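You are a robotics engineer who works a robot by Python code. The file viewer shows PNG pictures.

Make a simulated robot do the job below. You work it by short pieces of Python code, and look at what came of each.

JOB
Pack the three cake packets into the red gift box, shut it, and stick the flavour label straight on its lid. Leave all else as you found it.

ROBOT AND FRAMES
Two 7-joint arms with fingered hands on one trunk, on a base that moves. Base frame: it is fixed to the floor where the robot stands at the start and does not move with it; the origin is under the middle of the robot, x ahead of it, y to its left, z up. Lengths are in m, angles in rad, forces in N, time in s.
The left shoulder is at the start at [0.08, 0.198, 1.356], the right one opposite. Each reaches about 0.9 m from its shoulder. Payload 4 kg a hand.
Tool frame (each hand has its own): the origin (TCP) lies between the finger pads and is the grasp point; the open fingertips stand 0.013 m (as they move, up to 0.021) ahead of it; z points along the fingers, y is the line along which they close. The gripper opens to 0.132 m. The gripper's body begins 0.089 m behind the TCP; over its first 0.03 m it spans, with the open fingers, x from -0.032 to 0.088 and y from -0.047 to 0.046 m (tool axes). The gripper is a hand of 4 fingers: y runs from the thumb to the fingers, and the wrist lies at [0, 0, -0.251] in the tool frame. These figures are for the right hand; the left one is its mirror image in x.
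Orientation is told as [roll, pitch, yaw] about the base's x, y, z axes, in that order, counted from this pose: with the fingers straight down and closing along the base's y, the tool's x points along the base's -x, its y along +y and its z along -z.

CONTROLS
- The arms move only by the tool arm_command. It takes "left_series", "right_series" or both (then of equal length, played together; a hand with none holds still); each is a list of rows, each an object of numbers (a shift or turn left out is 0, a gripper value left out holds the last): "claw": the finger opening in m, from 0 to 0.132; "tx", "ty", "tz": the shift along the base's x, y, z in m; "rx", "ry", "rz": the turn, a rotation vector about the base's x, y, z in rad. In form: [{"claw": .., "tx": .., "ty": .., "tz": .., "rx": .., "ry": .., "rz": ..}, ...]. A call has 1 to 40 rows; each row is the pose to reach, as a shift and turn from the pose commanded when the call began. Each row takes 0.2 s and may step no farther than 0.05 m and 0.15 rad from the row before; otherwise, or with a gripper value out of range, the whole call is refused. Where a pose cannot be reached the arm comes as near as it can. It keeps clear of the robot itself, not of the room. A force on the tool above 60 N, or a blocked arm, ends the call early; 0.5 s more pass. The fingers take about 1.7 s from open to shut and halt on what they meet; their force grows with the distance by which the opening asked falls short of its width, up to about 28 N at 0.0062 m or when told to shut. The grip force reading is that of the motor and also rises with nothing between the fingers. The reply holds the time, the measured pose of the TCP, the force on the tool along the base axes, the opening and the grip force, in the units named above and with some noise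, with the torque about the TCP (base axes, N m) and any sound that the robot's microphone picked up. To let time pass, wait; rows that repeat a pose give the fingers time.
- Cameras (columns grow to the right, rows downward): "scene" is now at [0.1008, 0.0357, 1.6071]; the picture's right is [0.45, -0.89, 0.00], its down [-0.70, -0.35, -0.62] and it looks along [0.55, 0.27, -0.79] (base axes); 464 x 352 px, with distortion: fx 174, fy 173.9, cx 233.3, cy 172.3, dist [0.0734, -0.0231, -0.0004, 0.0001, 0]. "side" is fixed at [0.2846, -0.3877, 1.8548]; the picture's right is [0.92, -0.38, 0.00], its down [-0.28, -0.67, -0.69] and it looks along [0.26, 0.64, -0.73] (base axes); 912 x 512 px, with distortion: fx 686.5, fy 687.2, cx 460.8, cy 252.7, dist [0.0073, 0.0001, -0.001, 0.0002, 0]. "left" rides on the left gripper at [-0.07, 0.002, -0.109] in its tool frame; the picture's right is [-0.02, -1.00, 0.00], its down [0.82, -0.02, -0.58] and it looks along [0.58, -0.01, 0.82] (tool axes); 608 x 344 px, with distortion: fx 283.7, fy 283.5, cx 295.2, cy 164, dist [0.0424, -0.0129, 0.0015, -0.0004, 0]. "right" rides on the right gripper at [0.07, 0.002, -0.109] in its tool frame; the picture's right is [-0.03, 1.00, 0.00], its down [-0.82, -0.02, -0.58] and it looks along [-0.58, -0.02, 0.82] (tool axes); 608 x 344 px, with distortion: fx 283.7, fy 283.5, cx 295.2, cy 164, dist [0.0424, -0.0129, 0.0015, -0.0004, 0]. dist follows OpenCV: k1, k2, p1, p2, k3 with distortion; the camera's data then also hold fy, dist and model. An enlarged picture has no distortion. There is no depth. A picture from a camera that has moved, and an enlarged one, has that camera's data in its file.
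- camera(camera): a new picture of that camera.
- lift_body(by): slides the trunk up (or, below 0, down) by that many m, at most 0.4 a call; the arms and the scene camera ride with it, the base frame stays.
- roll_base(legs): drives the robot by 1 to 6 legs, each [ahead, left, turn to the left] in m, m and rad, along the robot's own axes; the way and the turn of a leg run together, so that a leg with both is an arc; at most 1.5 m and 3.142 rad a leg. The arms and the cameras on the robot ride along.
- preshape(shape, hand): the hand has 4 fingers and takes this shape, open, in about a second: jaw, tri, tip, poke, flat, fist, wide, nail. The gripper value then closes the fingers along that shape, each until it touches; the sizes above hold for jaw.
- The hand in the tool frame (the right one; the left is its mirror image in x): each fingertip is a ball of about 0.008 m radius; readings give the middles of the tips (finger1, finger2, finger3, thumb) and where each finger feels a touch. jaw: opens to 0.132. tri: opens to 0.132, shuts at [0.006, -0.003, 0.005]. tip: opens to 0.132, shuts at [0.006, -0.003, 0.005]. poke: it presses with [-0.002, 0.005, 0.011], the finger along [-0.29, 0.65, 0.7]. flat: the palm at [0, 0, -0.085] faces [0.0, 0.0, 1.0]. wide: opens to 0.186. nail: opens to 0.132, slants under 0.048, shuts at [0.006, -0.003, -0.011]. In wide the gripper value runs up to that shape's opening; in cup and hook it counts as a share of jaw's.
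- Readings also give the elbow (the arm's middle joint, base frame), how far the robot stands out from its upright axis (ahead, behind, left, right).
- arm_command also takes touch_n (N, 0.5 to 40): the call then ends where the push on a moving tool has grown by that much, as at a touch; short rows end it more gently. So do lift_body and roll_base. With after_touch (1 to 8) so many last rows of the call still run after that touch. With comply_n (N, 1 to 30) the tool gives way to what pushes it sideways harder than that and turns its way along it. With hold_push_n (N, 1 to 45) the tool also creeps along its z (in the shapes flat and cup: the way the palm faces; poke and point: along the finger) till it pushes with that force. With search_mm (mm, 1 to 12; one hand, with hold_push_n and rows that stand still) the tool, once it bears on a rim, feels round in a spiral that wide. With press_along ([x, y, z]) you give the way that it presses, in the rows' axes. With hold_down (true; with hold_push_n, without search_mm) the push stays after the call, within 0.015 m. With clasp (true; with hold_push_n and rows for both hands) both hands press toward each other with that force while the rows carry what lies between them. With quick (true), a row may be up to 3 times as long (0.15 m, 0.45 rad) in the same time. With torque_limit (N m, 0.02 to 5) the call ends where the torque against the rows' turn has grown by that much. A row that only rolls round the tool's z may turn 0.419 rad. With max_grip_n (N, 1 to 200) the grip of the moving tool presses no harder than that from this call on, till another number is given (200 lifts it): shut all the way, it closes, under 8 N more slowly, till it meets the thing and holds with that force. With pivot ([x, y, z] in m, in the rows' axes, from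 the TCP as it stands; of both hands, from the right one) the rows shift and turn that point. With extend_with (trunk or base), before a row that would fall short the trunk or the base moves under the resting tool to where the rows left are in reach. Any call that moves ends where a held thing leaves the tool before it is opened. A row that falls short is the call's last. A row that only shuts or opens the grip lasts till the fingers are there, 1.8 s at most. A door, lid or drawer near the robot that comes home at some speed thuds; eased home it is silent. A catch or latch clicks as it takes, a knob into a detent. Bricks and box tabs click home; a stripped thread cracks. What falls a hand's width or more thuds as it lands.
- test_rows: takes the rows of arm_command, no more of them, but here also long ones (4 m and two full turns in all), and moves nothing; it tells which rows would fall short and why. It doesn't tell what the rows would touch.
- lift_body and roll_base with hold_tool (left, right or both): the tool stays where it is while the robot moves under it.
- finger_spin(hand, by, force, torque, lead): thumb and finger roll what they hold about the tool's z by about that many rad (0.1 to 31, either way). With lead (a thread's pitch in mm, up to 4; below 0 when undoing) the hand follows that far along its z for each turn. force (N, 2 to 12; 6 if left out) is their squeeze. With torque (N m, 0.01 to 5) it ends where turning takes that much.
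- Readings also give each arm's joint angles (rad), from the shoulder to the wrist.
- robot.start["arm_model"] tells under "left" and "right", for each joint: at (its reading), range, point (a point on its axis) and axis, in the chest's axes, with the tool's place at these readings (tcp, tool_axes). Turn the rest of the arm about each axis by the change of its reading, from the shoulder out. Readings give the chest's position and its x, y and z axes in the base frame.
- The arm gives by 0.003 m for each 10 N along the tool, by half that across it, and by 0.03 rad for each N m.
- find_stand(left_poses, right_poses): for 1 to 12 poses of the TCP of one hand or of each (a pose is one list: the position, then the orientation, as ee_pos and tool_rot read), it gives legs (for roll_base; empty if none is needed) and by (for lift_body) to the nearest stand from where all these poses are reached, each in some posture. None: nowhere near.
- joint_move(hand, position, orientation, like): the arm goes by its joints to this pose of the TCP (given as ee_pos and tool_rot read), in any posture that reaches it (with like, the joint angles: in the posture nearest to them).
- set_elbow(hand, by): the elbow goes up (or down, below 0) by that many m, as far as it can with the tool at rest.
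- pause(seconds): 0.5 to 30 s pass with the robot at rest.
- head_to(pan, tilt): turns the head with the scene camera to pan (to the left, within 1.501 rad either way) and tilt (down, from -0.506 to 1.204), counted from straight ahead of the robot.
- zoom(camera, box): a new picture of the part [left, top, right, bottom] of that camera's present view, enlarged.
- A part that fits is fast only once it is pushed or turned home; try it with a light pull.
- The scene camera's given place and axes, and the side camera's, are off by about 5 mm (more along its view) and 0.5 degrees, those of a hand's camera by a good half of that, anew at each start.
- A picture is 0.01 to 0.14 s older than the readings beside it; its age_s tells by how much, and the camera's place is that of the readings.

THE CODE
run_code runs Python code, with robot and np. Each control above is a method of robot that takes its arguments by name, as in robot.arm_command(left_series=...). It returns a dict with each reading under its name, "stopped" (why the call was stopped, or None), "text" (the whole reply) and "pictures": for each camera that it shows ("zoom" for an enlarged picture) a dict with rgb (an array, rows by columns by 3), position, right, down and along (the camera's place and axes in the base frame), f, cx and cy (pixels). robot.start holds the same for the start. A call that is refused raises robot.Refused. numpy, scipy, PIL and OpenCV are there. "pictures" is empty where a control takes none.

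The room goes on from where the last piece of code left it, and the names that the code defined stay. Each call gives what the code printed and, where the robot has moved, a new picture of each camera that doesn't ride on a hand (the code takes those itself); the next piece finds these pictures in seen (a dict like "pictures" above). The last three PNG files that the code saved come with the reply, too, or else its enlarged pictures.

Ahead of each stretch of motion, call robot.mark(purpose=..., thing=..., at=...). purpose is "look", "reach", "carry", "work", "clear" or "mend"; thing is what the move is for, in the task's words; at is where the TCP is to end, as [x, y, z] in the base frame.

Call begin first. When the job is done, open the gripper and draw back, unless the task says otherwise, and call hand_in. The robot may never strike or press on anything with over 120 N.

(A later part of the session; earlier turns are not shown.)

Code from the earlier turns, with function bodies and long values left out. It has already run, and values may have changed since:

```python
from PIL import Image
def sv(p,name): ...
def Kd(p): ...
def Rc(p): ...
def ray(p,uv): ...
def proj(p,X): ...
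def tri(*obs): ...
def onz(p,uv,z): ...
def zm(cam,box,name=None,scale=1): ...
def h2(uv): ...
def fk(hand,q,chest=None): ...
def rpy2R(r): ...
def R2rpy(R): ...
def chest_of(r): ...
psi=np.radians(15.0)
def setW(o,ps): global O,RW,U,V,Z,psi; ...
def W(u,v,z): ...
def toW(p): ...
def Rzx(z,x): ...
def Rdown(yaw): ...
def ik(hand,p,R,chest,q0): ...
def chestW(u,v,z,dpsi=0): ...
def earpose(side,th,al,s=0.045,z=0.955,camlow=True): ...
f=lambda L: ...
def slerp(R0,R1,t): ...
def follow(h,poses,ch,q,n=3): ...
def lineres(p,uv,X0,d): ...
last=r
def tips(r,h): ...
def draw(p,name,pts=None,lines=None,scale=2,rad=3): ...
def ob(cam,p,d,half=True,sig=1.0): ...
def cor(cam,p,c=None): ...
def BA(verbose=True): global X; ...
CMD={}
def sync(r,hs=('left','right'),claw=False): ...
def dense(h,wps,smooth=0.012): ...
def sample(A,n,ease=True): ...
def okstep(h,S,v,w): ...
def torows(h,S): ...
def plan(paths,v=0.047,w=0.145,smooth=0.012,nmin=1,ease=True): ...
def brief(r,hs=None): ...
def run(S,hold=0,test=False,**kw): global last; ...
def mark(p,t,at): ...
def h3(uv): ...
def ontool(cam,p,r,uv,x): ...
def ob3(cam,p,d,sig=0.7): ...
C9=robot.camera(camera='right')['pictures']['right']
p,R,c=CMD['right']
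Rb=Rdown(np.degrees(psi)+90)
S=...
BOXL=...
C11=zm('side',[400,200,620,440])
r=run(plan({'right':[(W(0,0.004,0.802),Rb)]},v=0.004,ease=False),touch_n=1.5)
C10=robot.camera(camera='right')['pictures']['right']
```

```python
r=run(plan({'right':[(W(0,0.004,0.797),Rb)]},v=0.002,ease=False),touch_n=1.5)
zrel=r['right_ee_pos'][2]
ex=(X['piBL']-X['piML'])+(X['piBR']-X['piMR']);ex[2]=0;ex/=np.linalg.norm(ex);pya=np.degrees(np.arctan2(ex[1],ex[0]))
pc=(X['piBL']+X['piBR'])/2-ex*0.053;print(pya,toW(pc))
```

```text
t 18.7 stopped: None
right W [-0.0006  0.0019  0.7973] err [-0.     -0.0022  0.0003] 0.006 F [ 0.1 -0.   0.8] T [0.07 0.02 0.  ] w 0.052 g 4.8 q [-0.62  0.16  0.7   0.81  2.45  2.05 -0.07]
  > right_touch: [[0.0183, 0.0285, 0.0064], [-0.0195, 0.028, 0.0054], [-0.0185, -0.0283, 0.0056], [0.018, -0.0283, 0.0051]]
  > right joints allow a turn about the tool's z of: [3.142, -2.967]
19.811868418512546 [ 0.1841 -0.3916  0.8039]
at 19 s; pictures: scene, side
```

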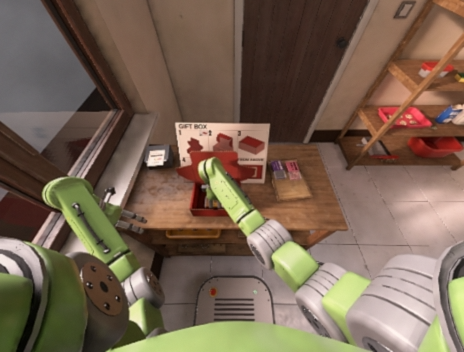

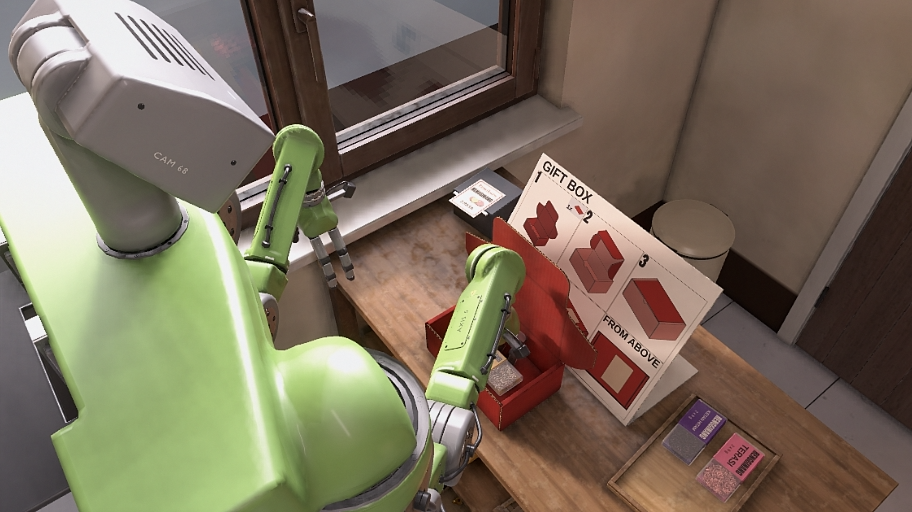

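```python
C12=robot.camera(camera='right')['pictures']['right'];draw(cor('right',C12),'a.png',lines=BOXL[1:])
d=np.abs(C12['rgb'].astype(int)-C10['rgb'].astype(int)).clip(0,85)*3
Image.fromarray(d.astype(np.uint8)).resize((1216,688)).save('b.png')
C13=zm('side',[460,330,560,420],'c.png')
```

```text
at 19 s; pictures: a.png, b.png, c.png
```

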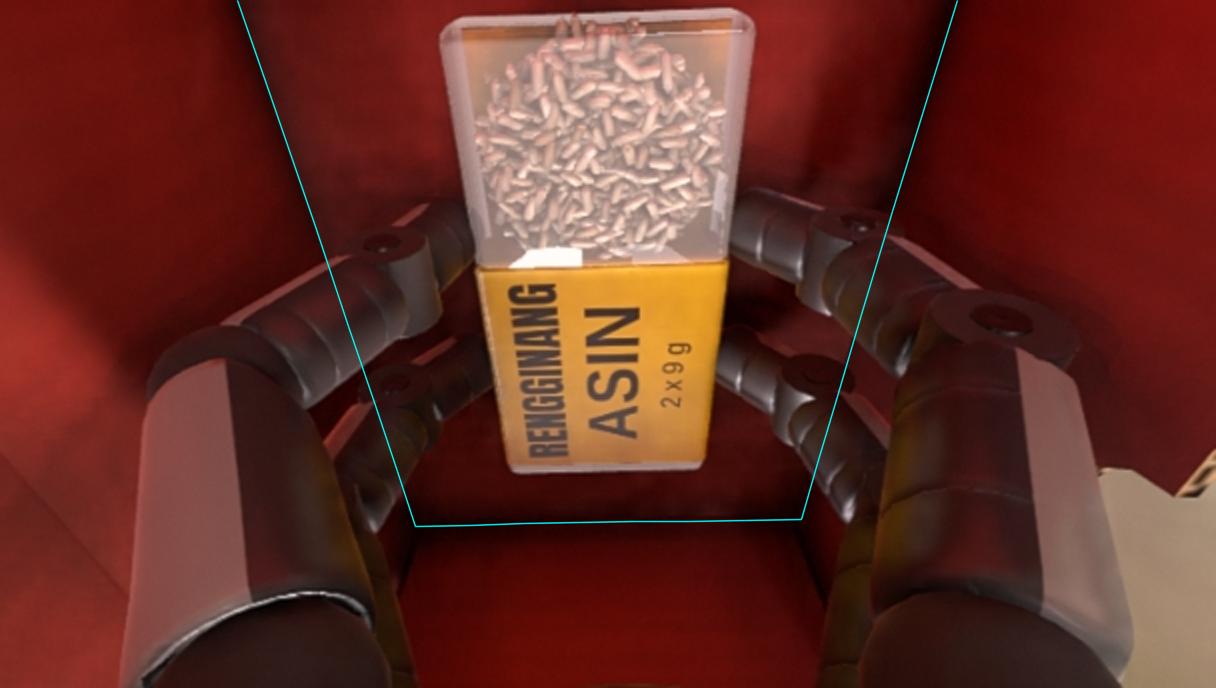

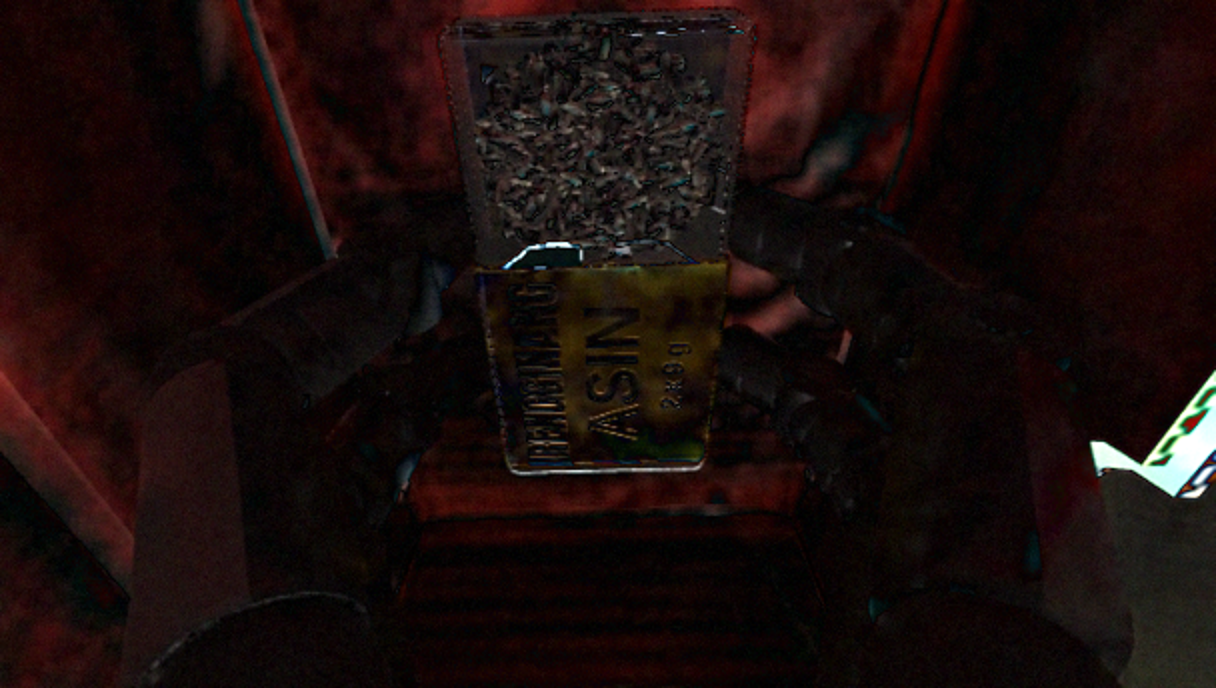

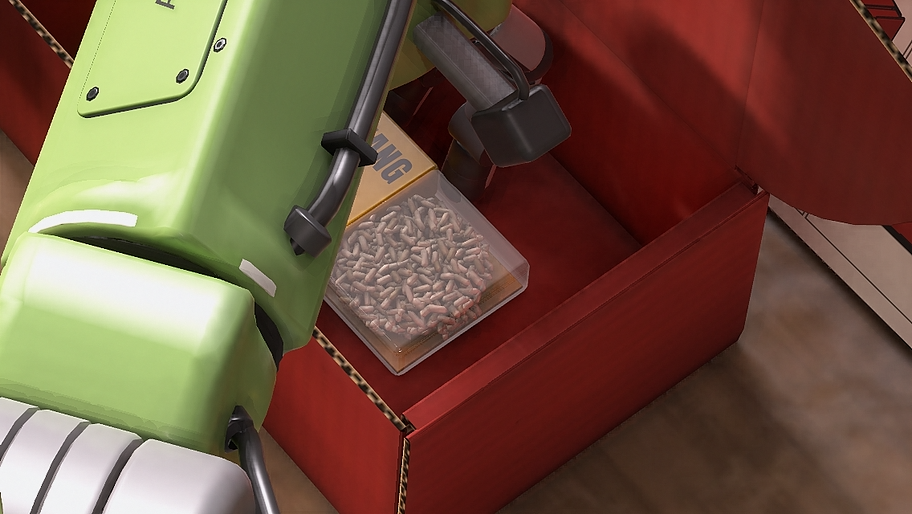

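```python
p,R,c=CMD['right']
mark('clear','cake packet (yellow)',W(-0.002,0,0.89))
r=run({'right':[(p,R,0.064)]})
hov=np.r_[pc[:2],0.86]
mark('reach','cake packet (pink)',np.r_[pc[:2],0.805])
S=plan({'right':[(W(-0.001,0.002,0.895),Rb),(W(-0.025,-0.09,0.91),Rb),(W(-0.02,-0.26,0.905),Rdown(90)),(W(0.08,-0.375,0.885),Rdown(50)),(hov,Rdown(pya))]},smooth=0.015)
r=run(S);st3=r
C14=robot.camera(camera='right')['pictures']['right']
draw(cor('right',C14),'a.png',np.r_[tips(r,'right'),np.array(list(X.values()))],scale=3)
C15=zm('side',[400,200,620,440]);draw(cor('side',C15),'b.png',lines=BOXL[:1],scale=1)
```

```text
t 20.0 stopped: None
right W [-0.0007  0.0018  0.7972] err [-0.0001 -0.0023  0.0002] 0.006 F [0.  0.1 0.9] T [0.   0.01 0.02] w 0.0637 g 0.1 q [-0.62  0.16  0.7   0.81  2.45  2.06 -0.07]
  > left_mean force: [0.08, 0.06, 0.0]
  > right_mean force: [0.21, -0.11, 0.42]
  > right joints allow a turn about the tool's z of: [3.142, -2.967]
t 24.1 stopped: None
right W [ 0.1845 -0.3941  0.8606] err [ 0.001  -0.0024  0.0006] 0.007 F [-0.2  0.5 -0.5] T [0.02 0.01 0.01] w 0.0644 g 0.1 q [0.2  0.81 0.23 0.56 2.51 1.95 0.64]
  > right joints allow a turn about the tool's z of: [2.269, -3.665]
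at 24 s; pictures: scene, side, a.png, b.png
```

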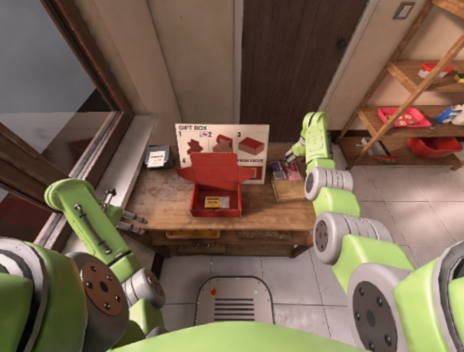

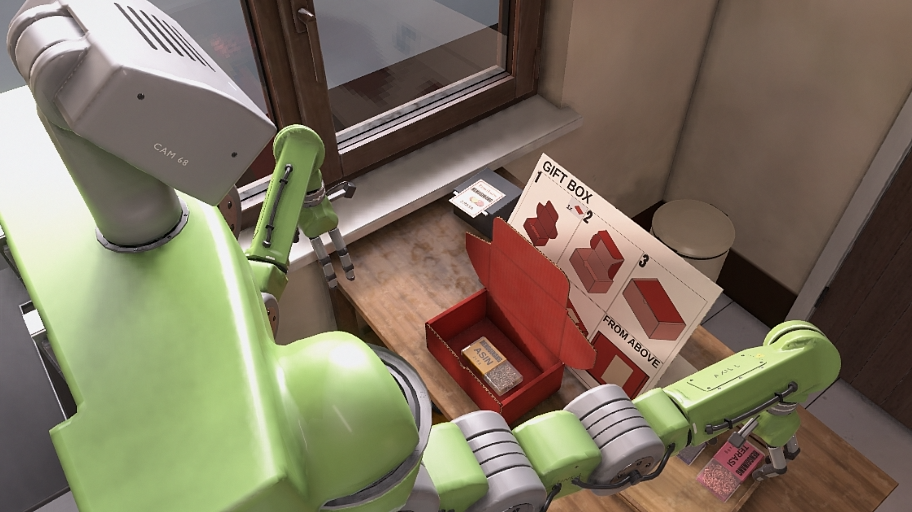

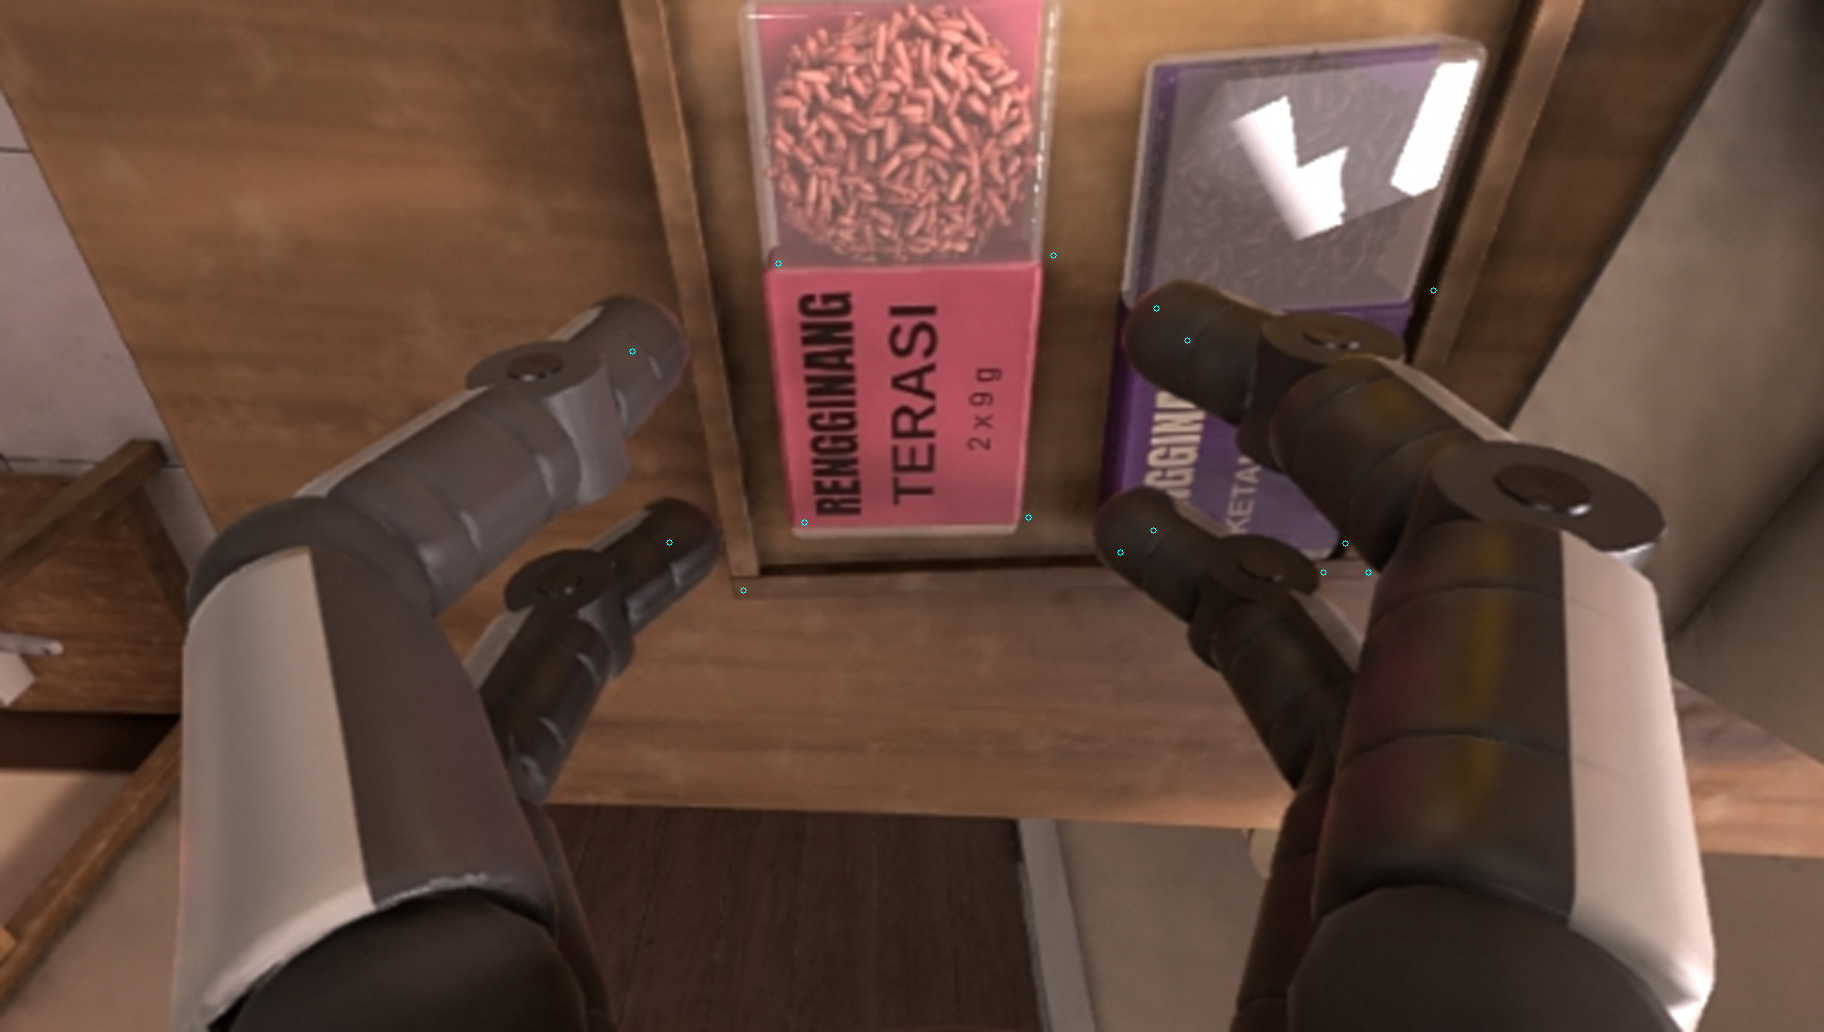

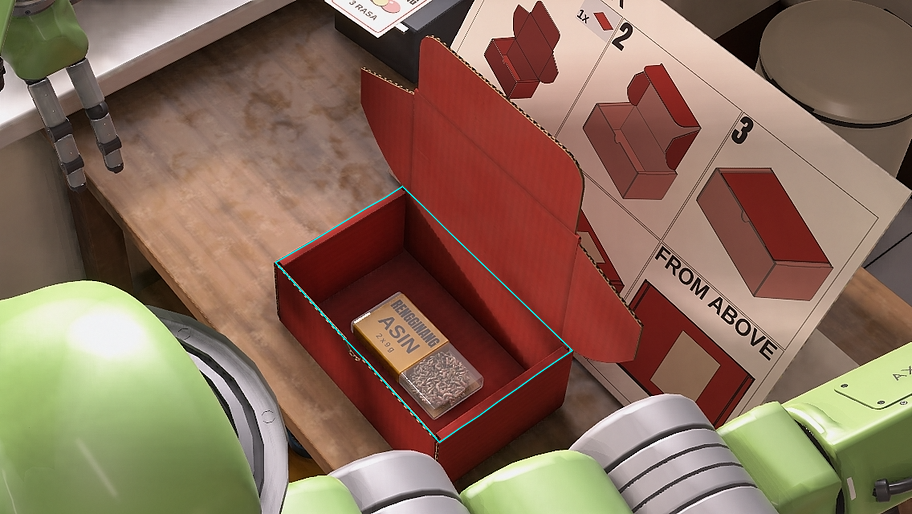

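```python
q=cor('right',C14)
a,b,c,d=[onz(q,h3(uv),.804) for uv in [(768,267),(1042,262),(795,526),(1018,524)]]
ex=(c+d-a-b);ex[2]=0;ex/=np.linalg.norm(ex);ey=np.cross(Z,ex);pya=np.degrees(np.arctan2(ex[1],ex[0]));pc=(c+d)/2-ex*0.053
print(pya,toW(pc),np.linalg.norm(a-b))
print('rim gap',[(onz(q,h3(uv),.795)-pc)@ey+0.0273 for uv in [(700,250),(759,575)]])
u1,u2,u3,u4=[onz(q,h3(uv),.804) for uv in [(1144,304),(1413,300),(1170,75),(1482,60)]]
print('purple',toW(u1),toW(u2),toW(u3),toW(u4),'rim',toW(onz(q,h3((1440,290)),.795)),toW(onz(q,h3((1542,0)),.795)))
g=np.r_[(pc+ey*0.002)[:2],0.8065];Rg=Rdown(pya)
mark('reach','cake packet (pink)',g)
S=plan({'right':[(g+Z*0.02,Rg),(g,Rg)]},v=0.025,smooth=0.006)
r=run(S)
draw(robot.camera(camera='right')['pictures']['right'],'a.png')
```

```text
19.62096133099418 [ 0.1858 -0.3934  0.804 ] 0.054519909897288325
rim gap [np.float64(-0.014981568822134191), np.float64(-0.012092404859579329)]
purple [ 0.1787 -0.345   0.804 ] [ 0.1745 -0.2913  0.804 ] [ 0.1367 -0.351   0.804 ] [ 0.1314 -0.2983  0.804 ] rim [ 0.1753 -0.2805  0.795 ] [ 0.1226 -0.2867  0.795 ]
t 25.3 stopped: None
right W [ 0.1873 -0.3937  0.8093] err [ 0.0023 -0.0018  0.0028] 0.007 F [-2.1 -0.5  6. ] T [-0.23 -0.1  -0.12] w 0.0644 g 0.0 q [ 0.19  1.01 -0.04  0.41  2.65  1.64  0.8 ]
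  > right_touch: [-, -, [-0.0187, -0.0412, 0.014], [0.0204, -0.044, 0.0142]]
  > right joints allow a turn about the tool's z of: [2.094, -3.84]
at 25 s; pictures: scene, side, a.png
```

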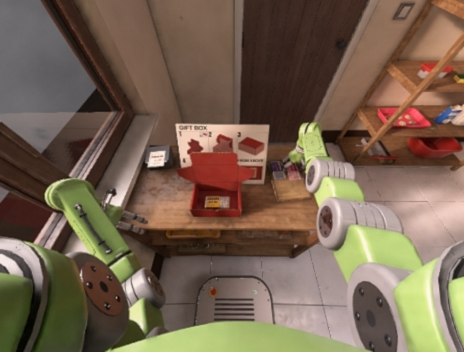

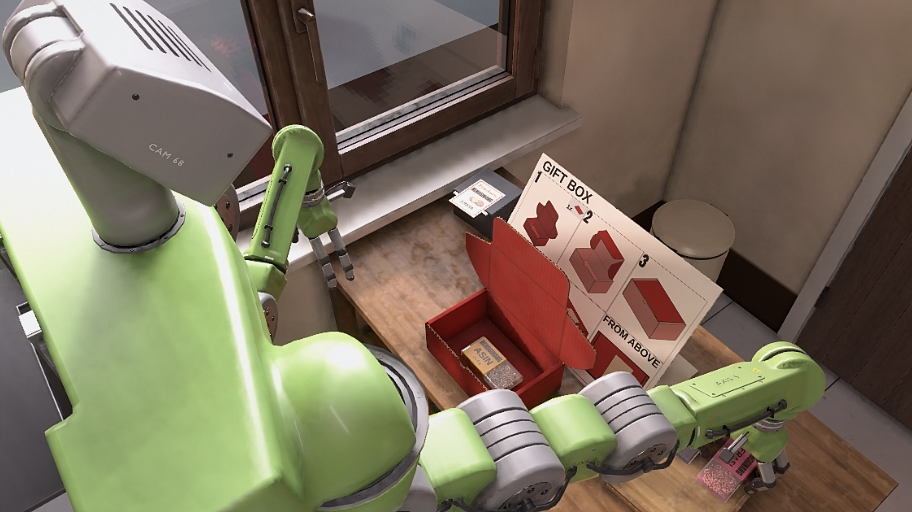

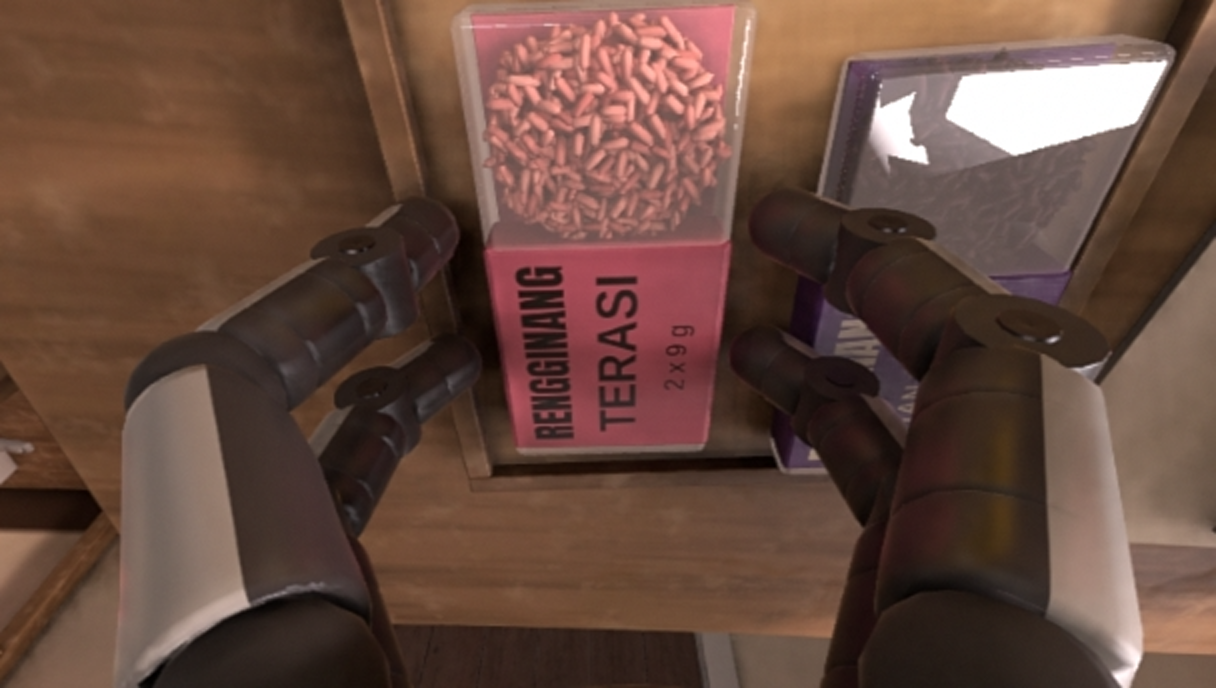

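```python
p,R,c=CMD['right']
S={'right':[(p+Z*0.002+ey*0.002,R,0.059),(p+ey*0.0035,R,0.059),(p-Z*0.002+ey*0.004,R,0.059),(p-Z*0.002+ey*0.004,R,0.0)]}
r=run(S,max_grip_n=5)
C16=robot.camera(camera='right')['pictures']['right'];draw(C16,'a.png')
```

```text
t 27.3 stopped: None
right W [ 0.1842 -0.3891  0.8037] err [-0.0006 -0.0019 -0.0008] 0.002 F [-0.4  0.3  0.4] T [-0.03 -0.01 -0.03] w 0.0514 g 5.2 q [ 0.19  0.96 -0.01  0.44  2.64  1.67  0.8 ]
  > right_touch: [[0.0183, 0.029, 0.0058], [-0.0185, 0.0288, 0.0048], [-0.0182, -0.0288, 0.0068], [0.0176, -0.0275, 0.0057]]
  > right joints allow a turn about the tool's z of: [2.094, -3.84]
at 27 s; pictures: scene, side, a.png
```

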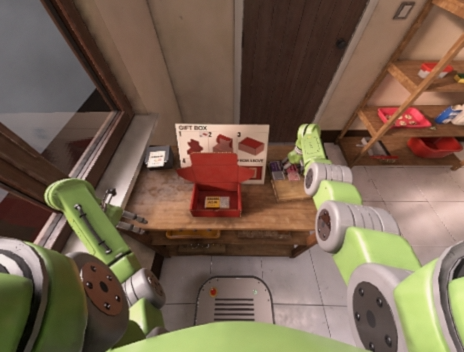

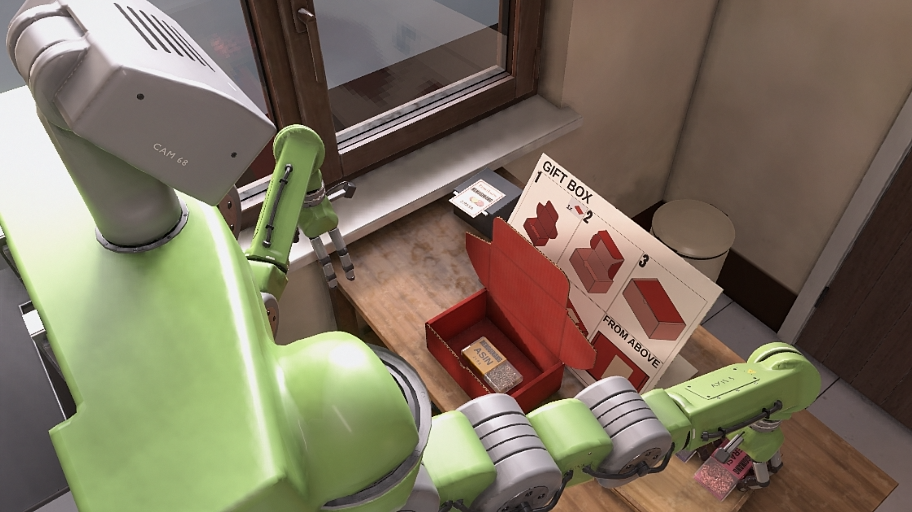

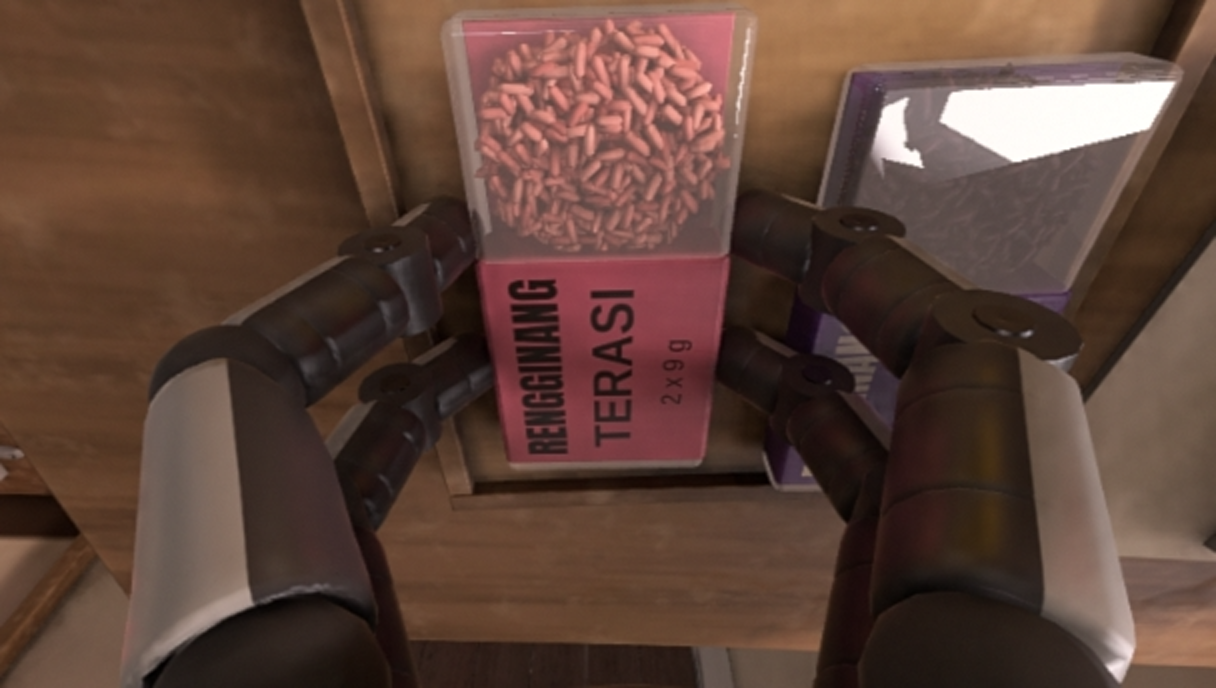

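```python
p,R,c=CMD['right']
mark('carry','cake packet (pink)',W(0,0.004,0.815))
S=plan({'right':[(p+Z*0.045,R),(W(0.08,-0.375,0.885),Rdown(50)),(W(-0.02,-0.27,0.91),Rdown(92)),(W(-0.022,-0.08,0.915),Rb),(W(-0.001,0.005,0.905),Rb),(W(0,0.005,0.821),Rb)]},v=0.043,smooth=0.013)
r=run(S)
r=run(plan({'right':[(W(0,0.005,0.811),Rb)]},v=0.002,ease=False),touch_n=1.2)
C17=robot.camera(camera='right')['pictures']['right'];draw(C17,'a.png')
C13=zm('side',[460,330,560,420],'c.png')
```

```text
t 32.7 stopped: None
right W [-0.001   0.0043  0.8203] err [-0.0008 -0.0009 -0.0007] 0.002 F [ 0.4 -0.1 -0.7] T [-0.03  0.02 -0.03] w 0.0513 g 4.9 q [-0.62  0.18  0.65  0.91  2.4   2.15 -0.12]
  > right_touch: [[0.0184, 0.0271, 0.0046], [-0.0178, 0.0277, 0.0051], [-0.0181, -0.0281, 0.0047], [0.0183, -0.028, 0.0057]]
  > right joints allow a turn about the tool's z of: [3.142, -2.967]
t 34.7 stopped: stopped in row 6 (right hand): the force on the tool changed by as much as was asked; the commanded pose now lies on the row's line, as far along as the tool got
right W [0.0005 0.0048 0.8133] err [ 0.0005 -0.      0.0023] 0.002 F [-1.2 -0.2 -0.1] T [ 0.02  0.04 -0.01] w 0.0513 g 4.9 q [-0.62  0.19  0.63  0.9   2.41  2.12 -0.11]
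  > right_touch: [[0.0176, 0.028, 0.0052], [-0.0179, 0.0283, 0.0045], [-0.0182, -0.0276, 0.0045], [0.0179, -0.0284, 0.0067]]
  > right joints allow a turn about the tool's z of: [3.142, -2.967]
  > stopped in row 6 (right hand): the force on the tool changed by as much as was asked; the commanded pose now lies on the row's line, as far along as the tool got
at 35 s; pictures: scene, side, a.png, c.png
```

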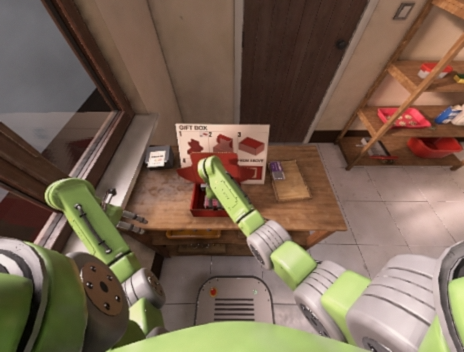

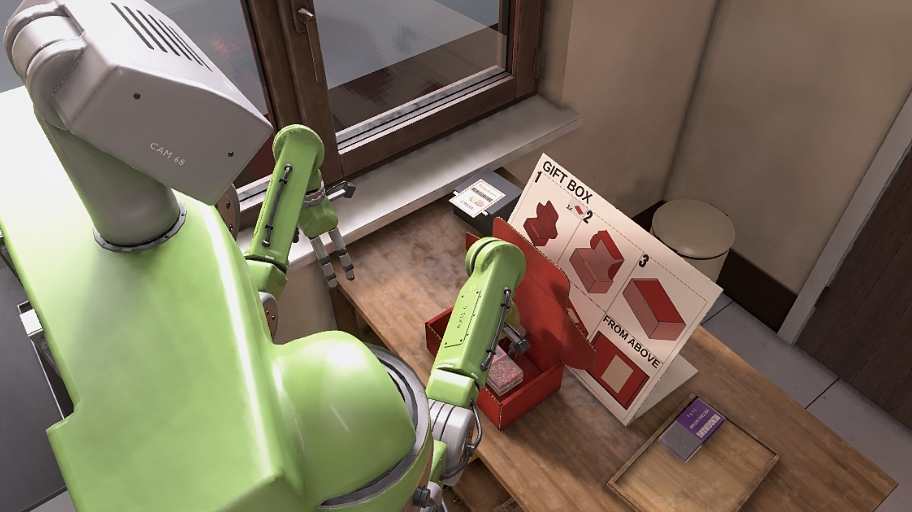

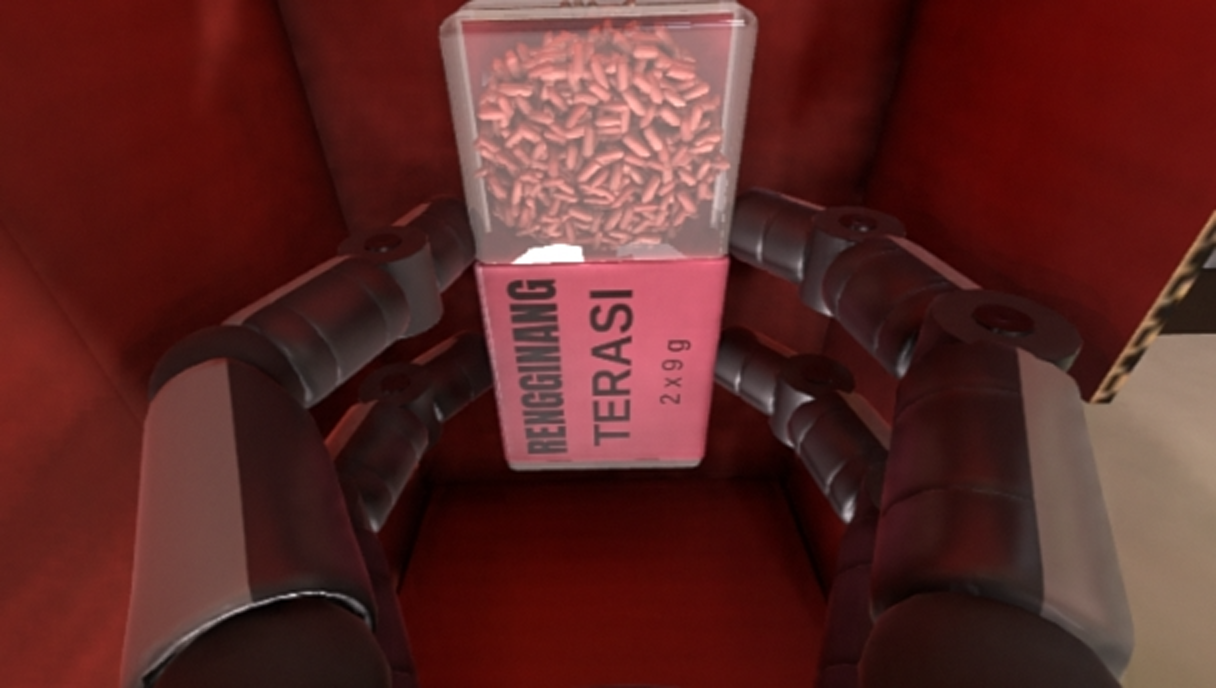

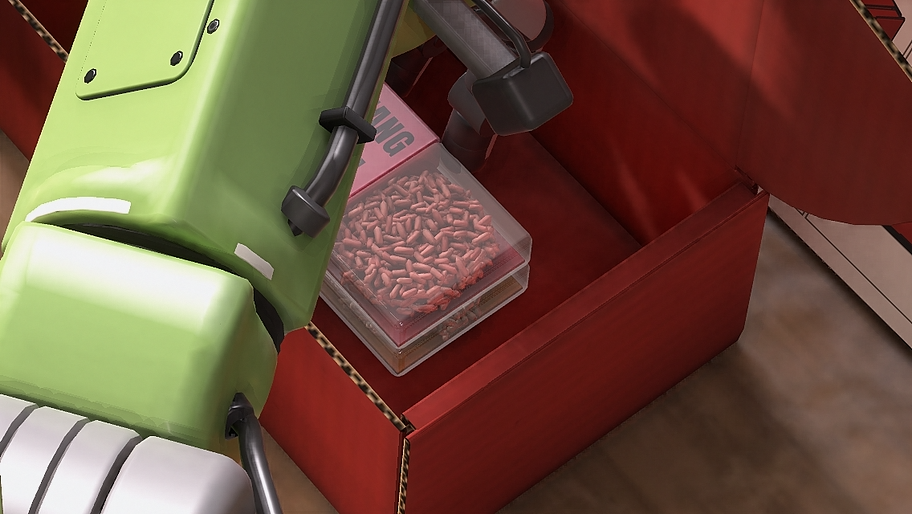

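```python
p,R,c=CMD['right']
mark('clear','cake packet (pink)',W(-0.002,0,0.89))
r=run({'right':[(p,R,0.064)]})
uc=W(0.188,-0.3166,0.804);uya=22.3;Ru=Rdown(uya);ex=np.array([np.cos(np.radians(uya)),np.sin(np.radians(uya)),0]);ey=np.cross(Z,ex)
hov=np.r_[(uc-ey*0.003)[:2],0.84]
mark('reach','cake packet (purple)',np.r_[uc[:2],0.805])
S=plan({'right':[(W(-0.001,0.004,0.895),Rb),(W(-0.025,-0.09,0.91),Rb),(W(-0.025,-0.255,0.905),Rdown(88)),(W(0.06,-0.335,0.88),Rdown(45)),(W(0.16,-0.33,0.86),Ru),(hov,Ru)]},smooth=0.012)
r=run(S)
C18=robot.camera(camera='right')['pictures']['right']
draw(cor('right',C18),'a.png',lines=[[uc+ex*a+ey*b for a,b in [(-.058,-.027),(.054,-.027),(.054,.027),(-.058,.027),(-.058,-.027)]]])
```

```text
t 35.8 stopped: None
right W [0.0005 0.0048 0.8133] err [0. 0. 0.] 0.002 F [-0.5 -1.1 -0.7] T [-0.02 -0.01  0.  ] w 0.0636 g 0.0 q [-0.62  0.19  0.63  0.9   2.41  2.12 -0.11]
  > left_mean force: [0.07, -0.09, -0.05]
  > right_mean force: [0.14, 0.23, 0.19]
  > right joints allow a turn about the tool's z of: [3.142, -2.967]
t 40.5 stopped: None
right W [ 0.1881 -0.3213  0.8399] err [ 0.0002 -0.0017 -0.0001] 0.003 F [-0.6  0.8 -0.3] T [ 0.    0.01 -0.04] w 0.064 g 0.0 q [0.07 0.8  0.15 0.63 2.52 1.92 0.75]
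  > right joints allow a turn about the tool's z of: [2.269, -3.84]
at 41 s; pictures: scene, side, a.png
```

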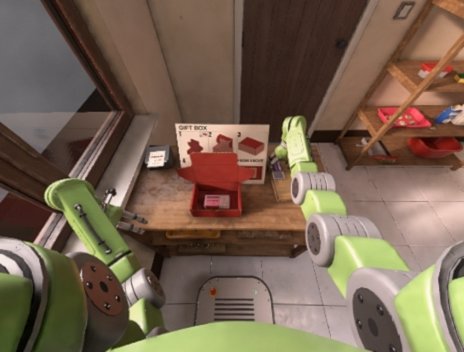

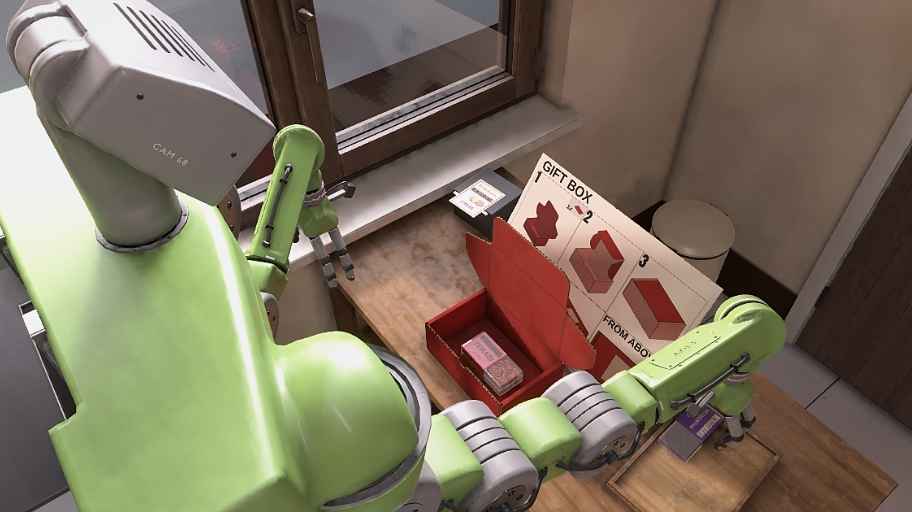

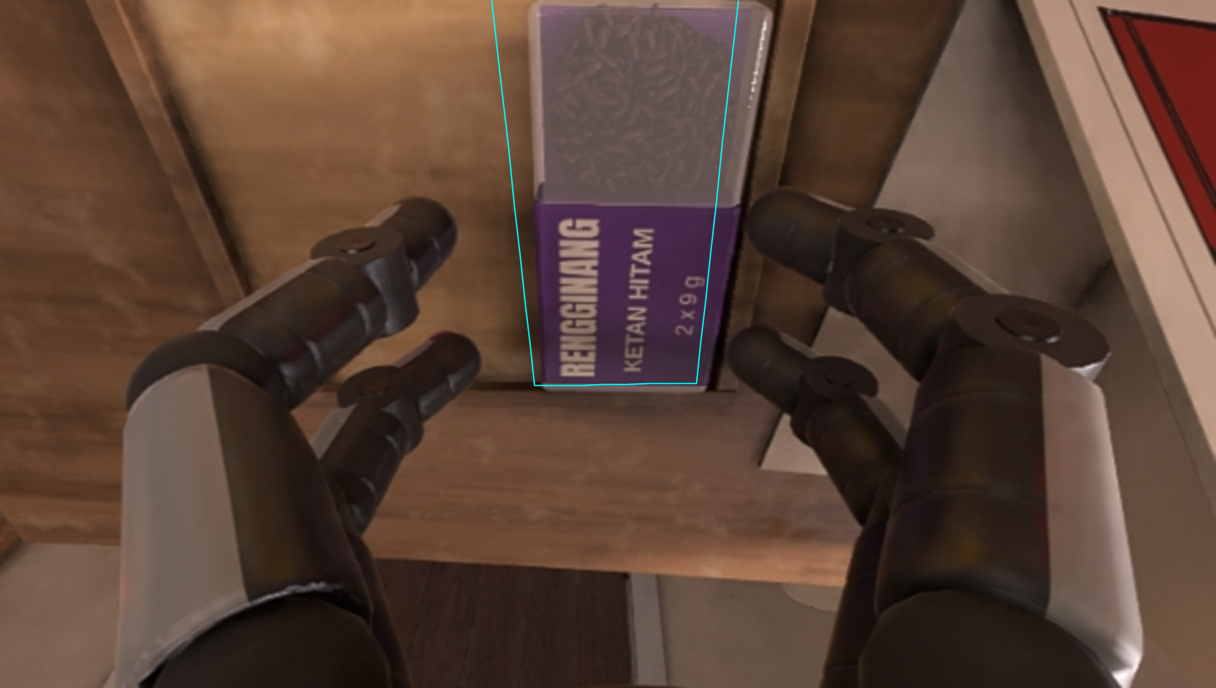

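```python
q=cor('right',C18)
a,b,c,d=[onz(q,h2(uv),.804) for uv in [(538,203),(740,206),(546,386),(706,386)]]
ex=(c+d-a-b);ex[2]=0;ex/=np.linalg.norm(ex);ey=np.cross(Z,ex);uya=np.degrees(np.arctan2(ex[1],ex[0]));uc=(c+d)/2-ex*0.053
print(uya,toW(uc),np.linalg.norm(a-b),[(onz(q,h2(uv),.795)-uc)@ey-0.0273 for uv in [(778,0),(722,390)]])
Ru=Rdown(uya);b0=np.r_[uc[:2],0]+0.0015*V
S={'right':[(b0+Z*0.832-ey*0.002,slerp(CMD['right'][1],Ru,.6),0.064),(b0+Z*0.82-ey*0.001,Ru,0.064),(b0+Z*0.8115-ey*0.001,Ru,0.064),(b0+Z*0.8095-ey*0.002,Ru,0.064),(b0+Z*0.809-ey*0.007,Ru,0.064),(b0+Z*0.808-ey*0.012,Ru,0.064),(b0+Z*0.805-ey*0.016,Ru,0.064),(b0+Z*0.8045-ey*0.016,Ru,0.064)]}
r=run(S)
C19=robot.camera(camera='right')['pictures']['right'];draw(C19,'a.png')
```

```text
19.770993661028534 [ 0.1892 -0.3103  0.804 ] 0.054276980564618646 [np.float64(0.002241305295933721), np.float64(0.007926157723550365)]
t 42.6 stopped: None
right W [ 0.1914 -0.3229  0.8088] err [0.0003 0.002  0.0043] 0.014 F [-1.9  3.   6.4] T [0.29 0.1  0.03] w 0.066 g 0.0 q [0.08 0.91 0.01 0.52 2.62 1.73 0.86]
  > right_touch: [[0.0201, 0.0432, 0.0124], [-0.0169, 0.0426, 0.0132], -, -]
  > right joints allow a turn about the tool's z of: [2.094, -3.84]
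at 43 s; pictures: scene, side, a.png
```

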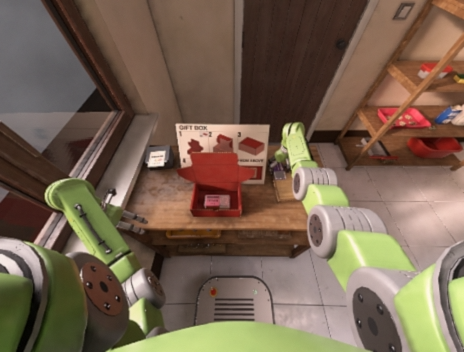

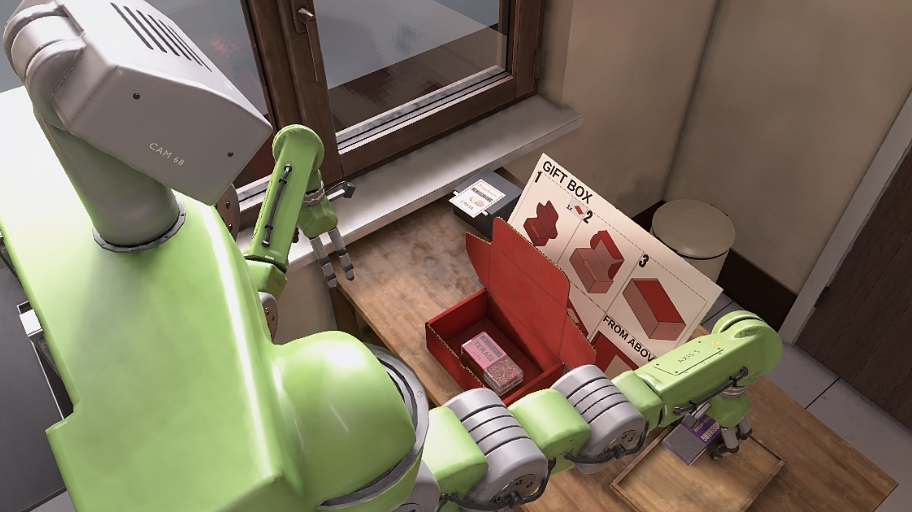

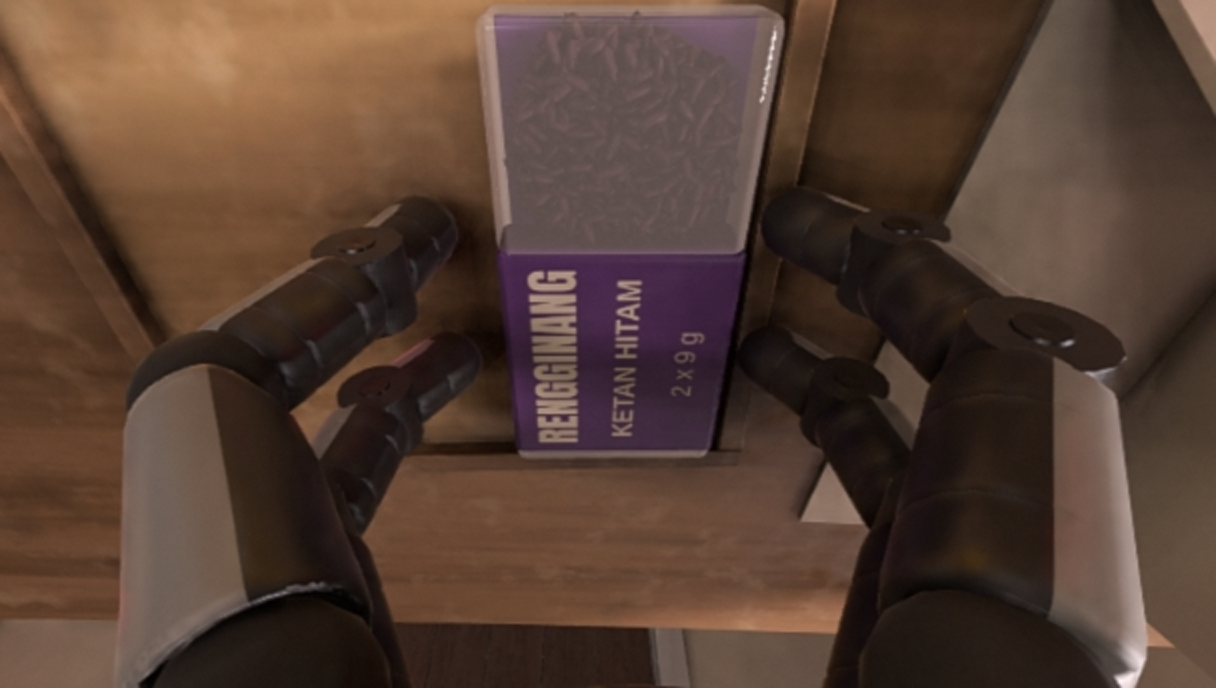

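```python
p,R,c=CMD['right'];p=p.copy();p[2]=0
mark('mend','cake packet (purple)',p+Z*0.805-ey*0.017)
S={'right':[(p+Z*0.8105+ey*0.002,R,c),(p+Z*0.8105-ey*0.002,R,c),(p+Z*0.8103-ey*0.007,R,c),(p+Z*0.8103-ey*0.012,R,c),(p+Z*0.8103-ey*0.016,R,c)]}
r=run(S)
C19=robot.camera(camera='right')['pictures']['right'];draw(C19,'a.png')
```

```text
t 44.8 stopped: None
right W [ 0.1914 -0.3413  0.8115] err [-0.0005 -0.0007  0.0012] 0.005 F [0.3 0.  0.2] T [ 0.04 -0.01 -0.01] w 0.0636 g 0.1 q [0.1  0.91 0.02 0.52 2.61 1.74 0.84]
  > right joints allow a turn about the tool's z of: [2.094, -3.84]
at 45 s; pictures: scene, side, a.png
```

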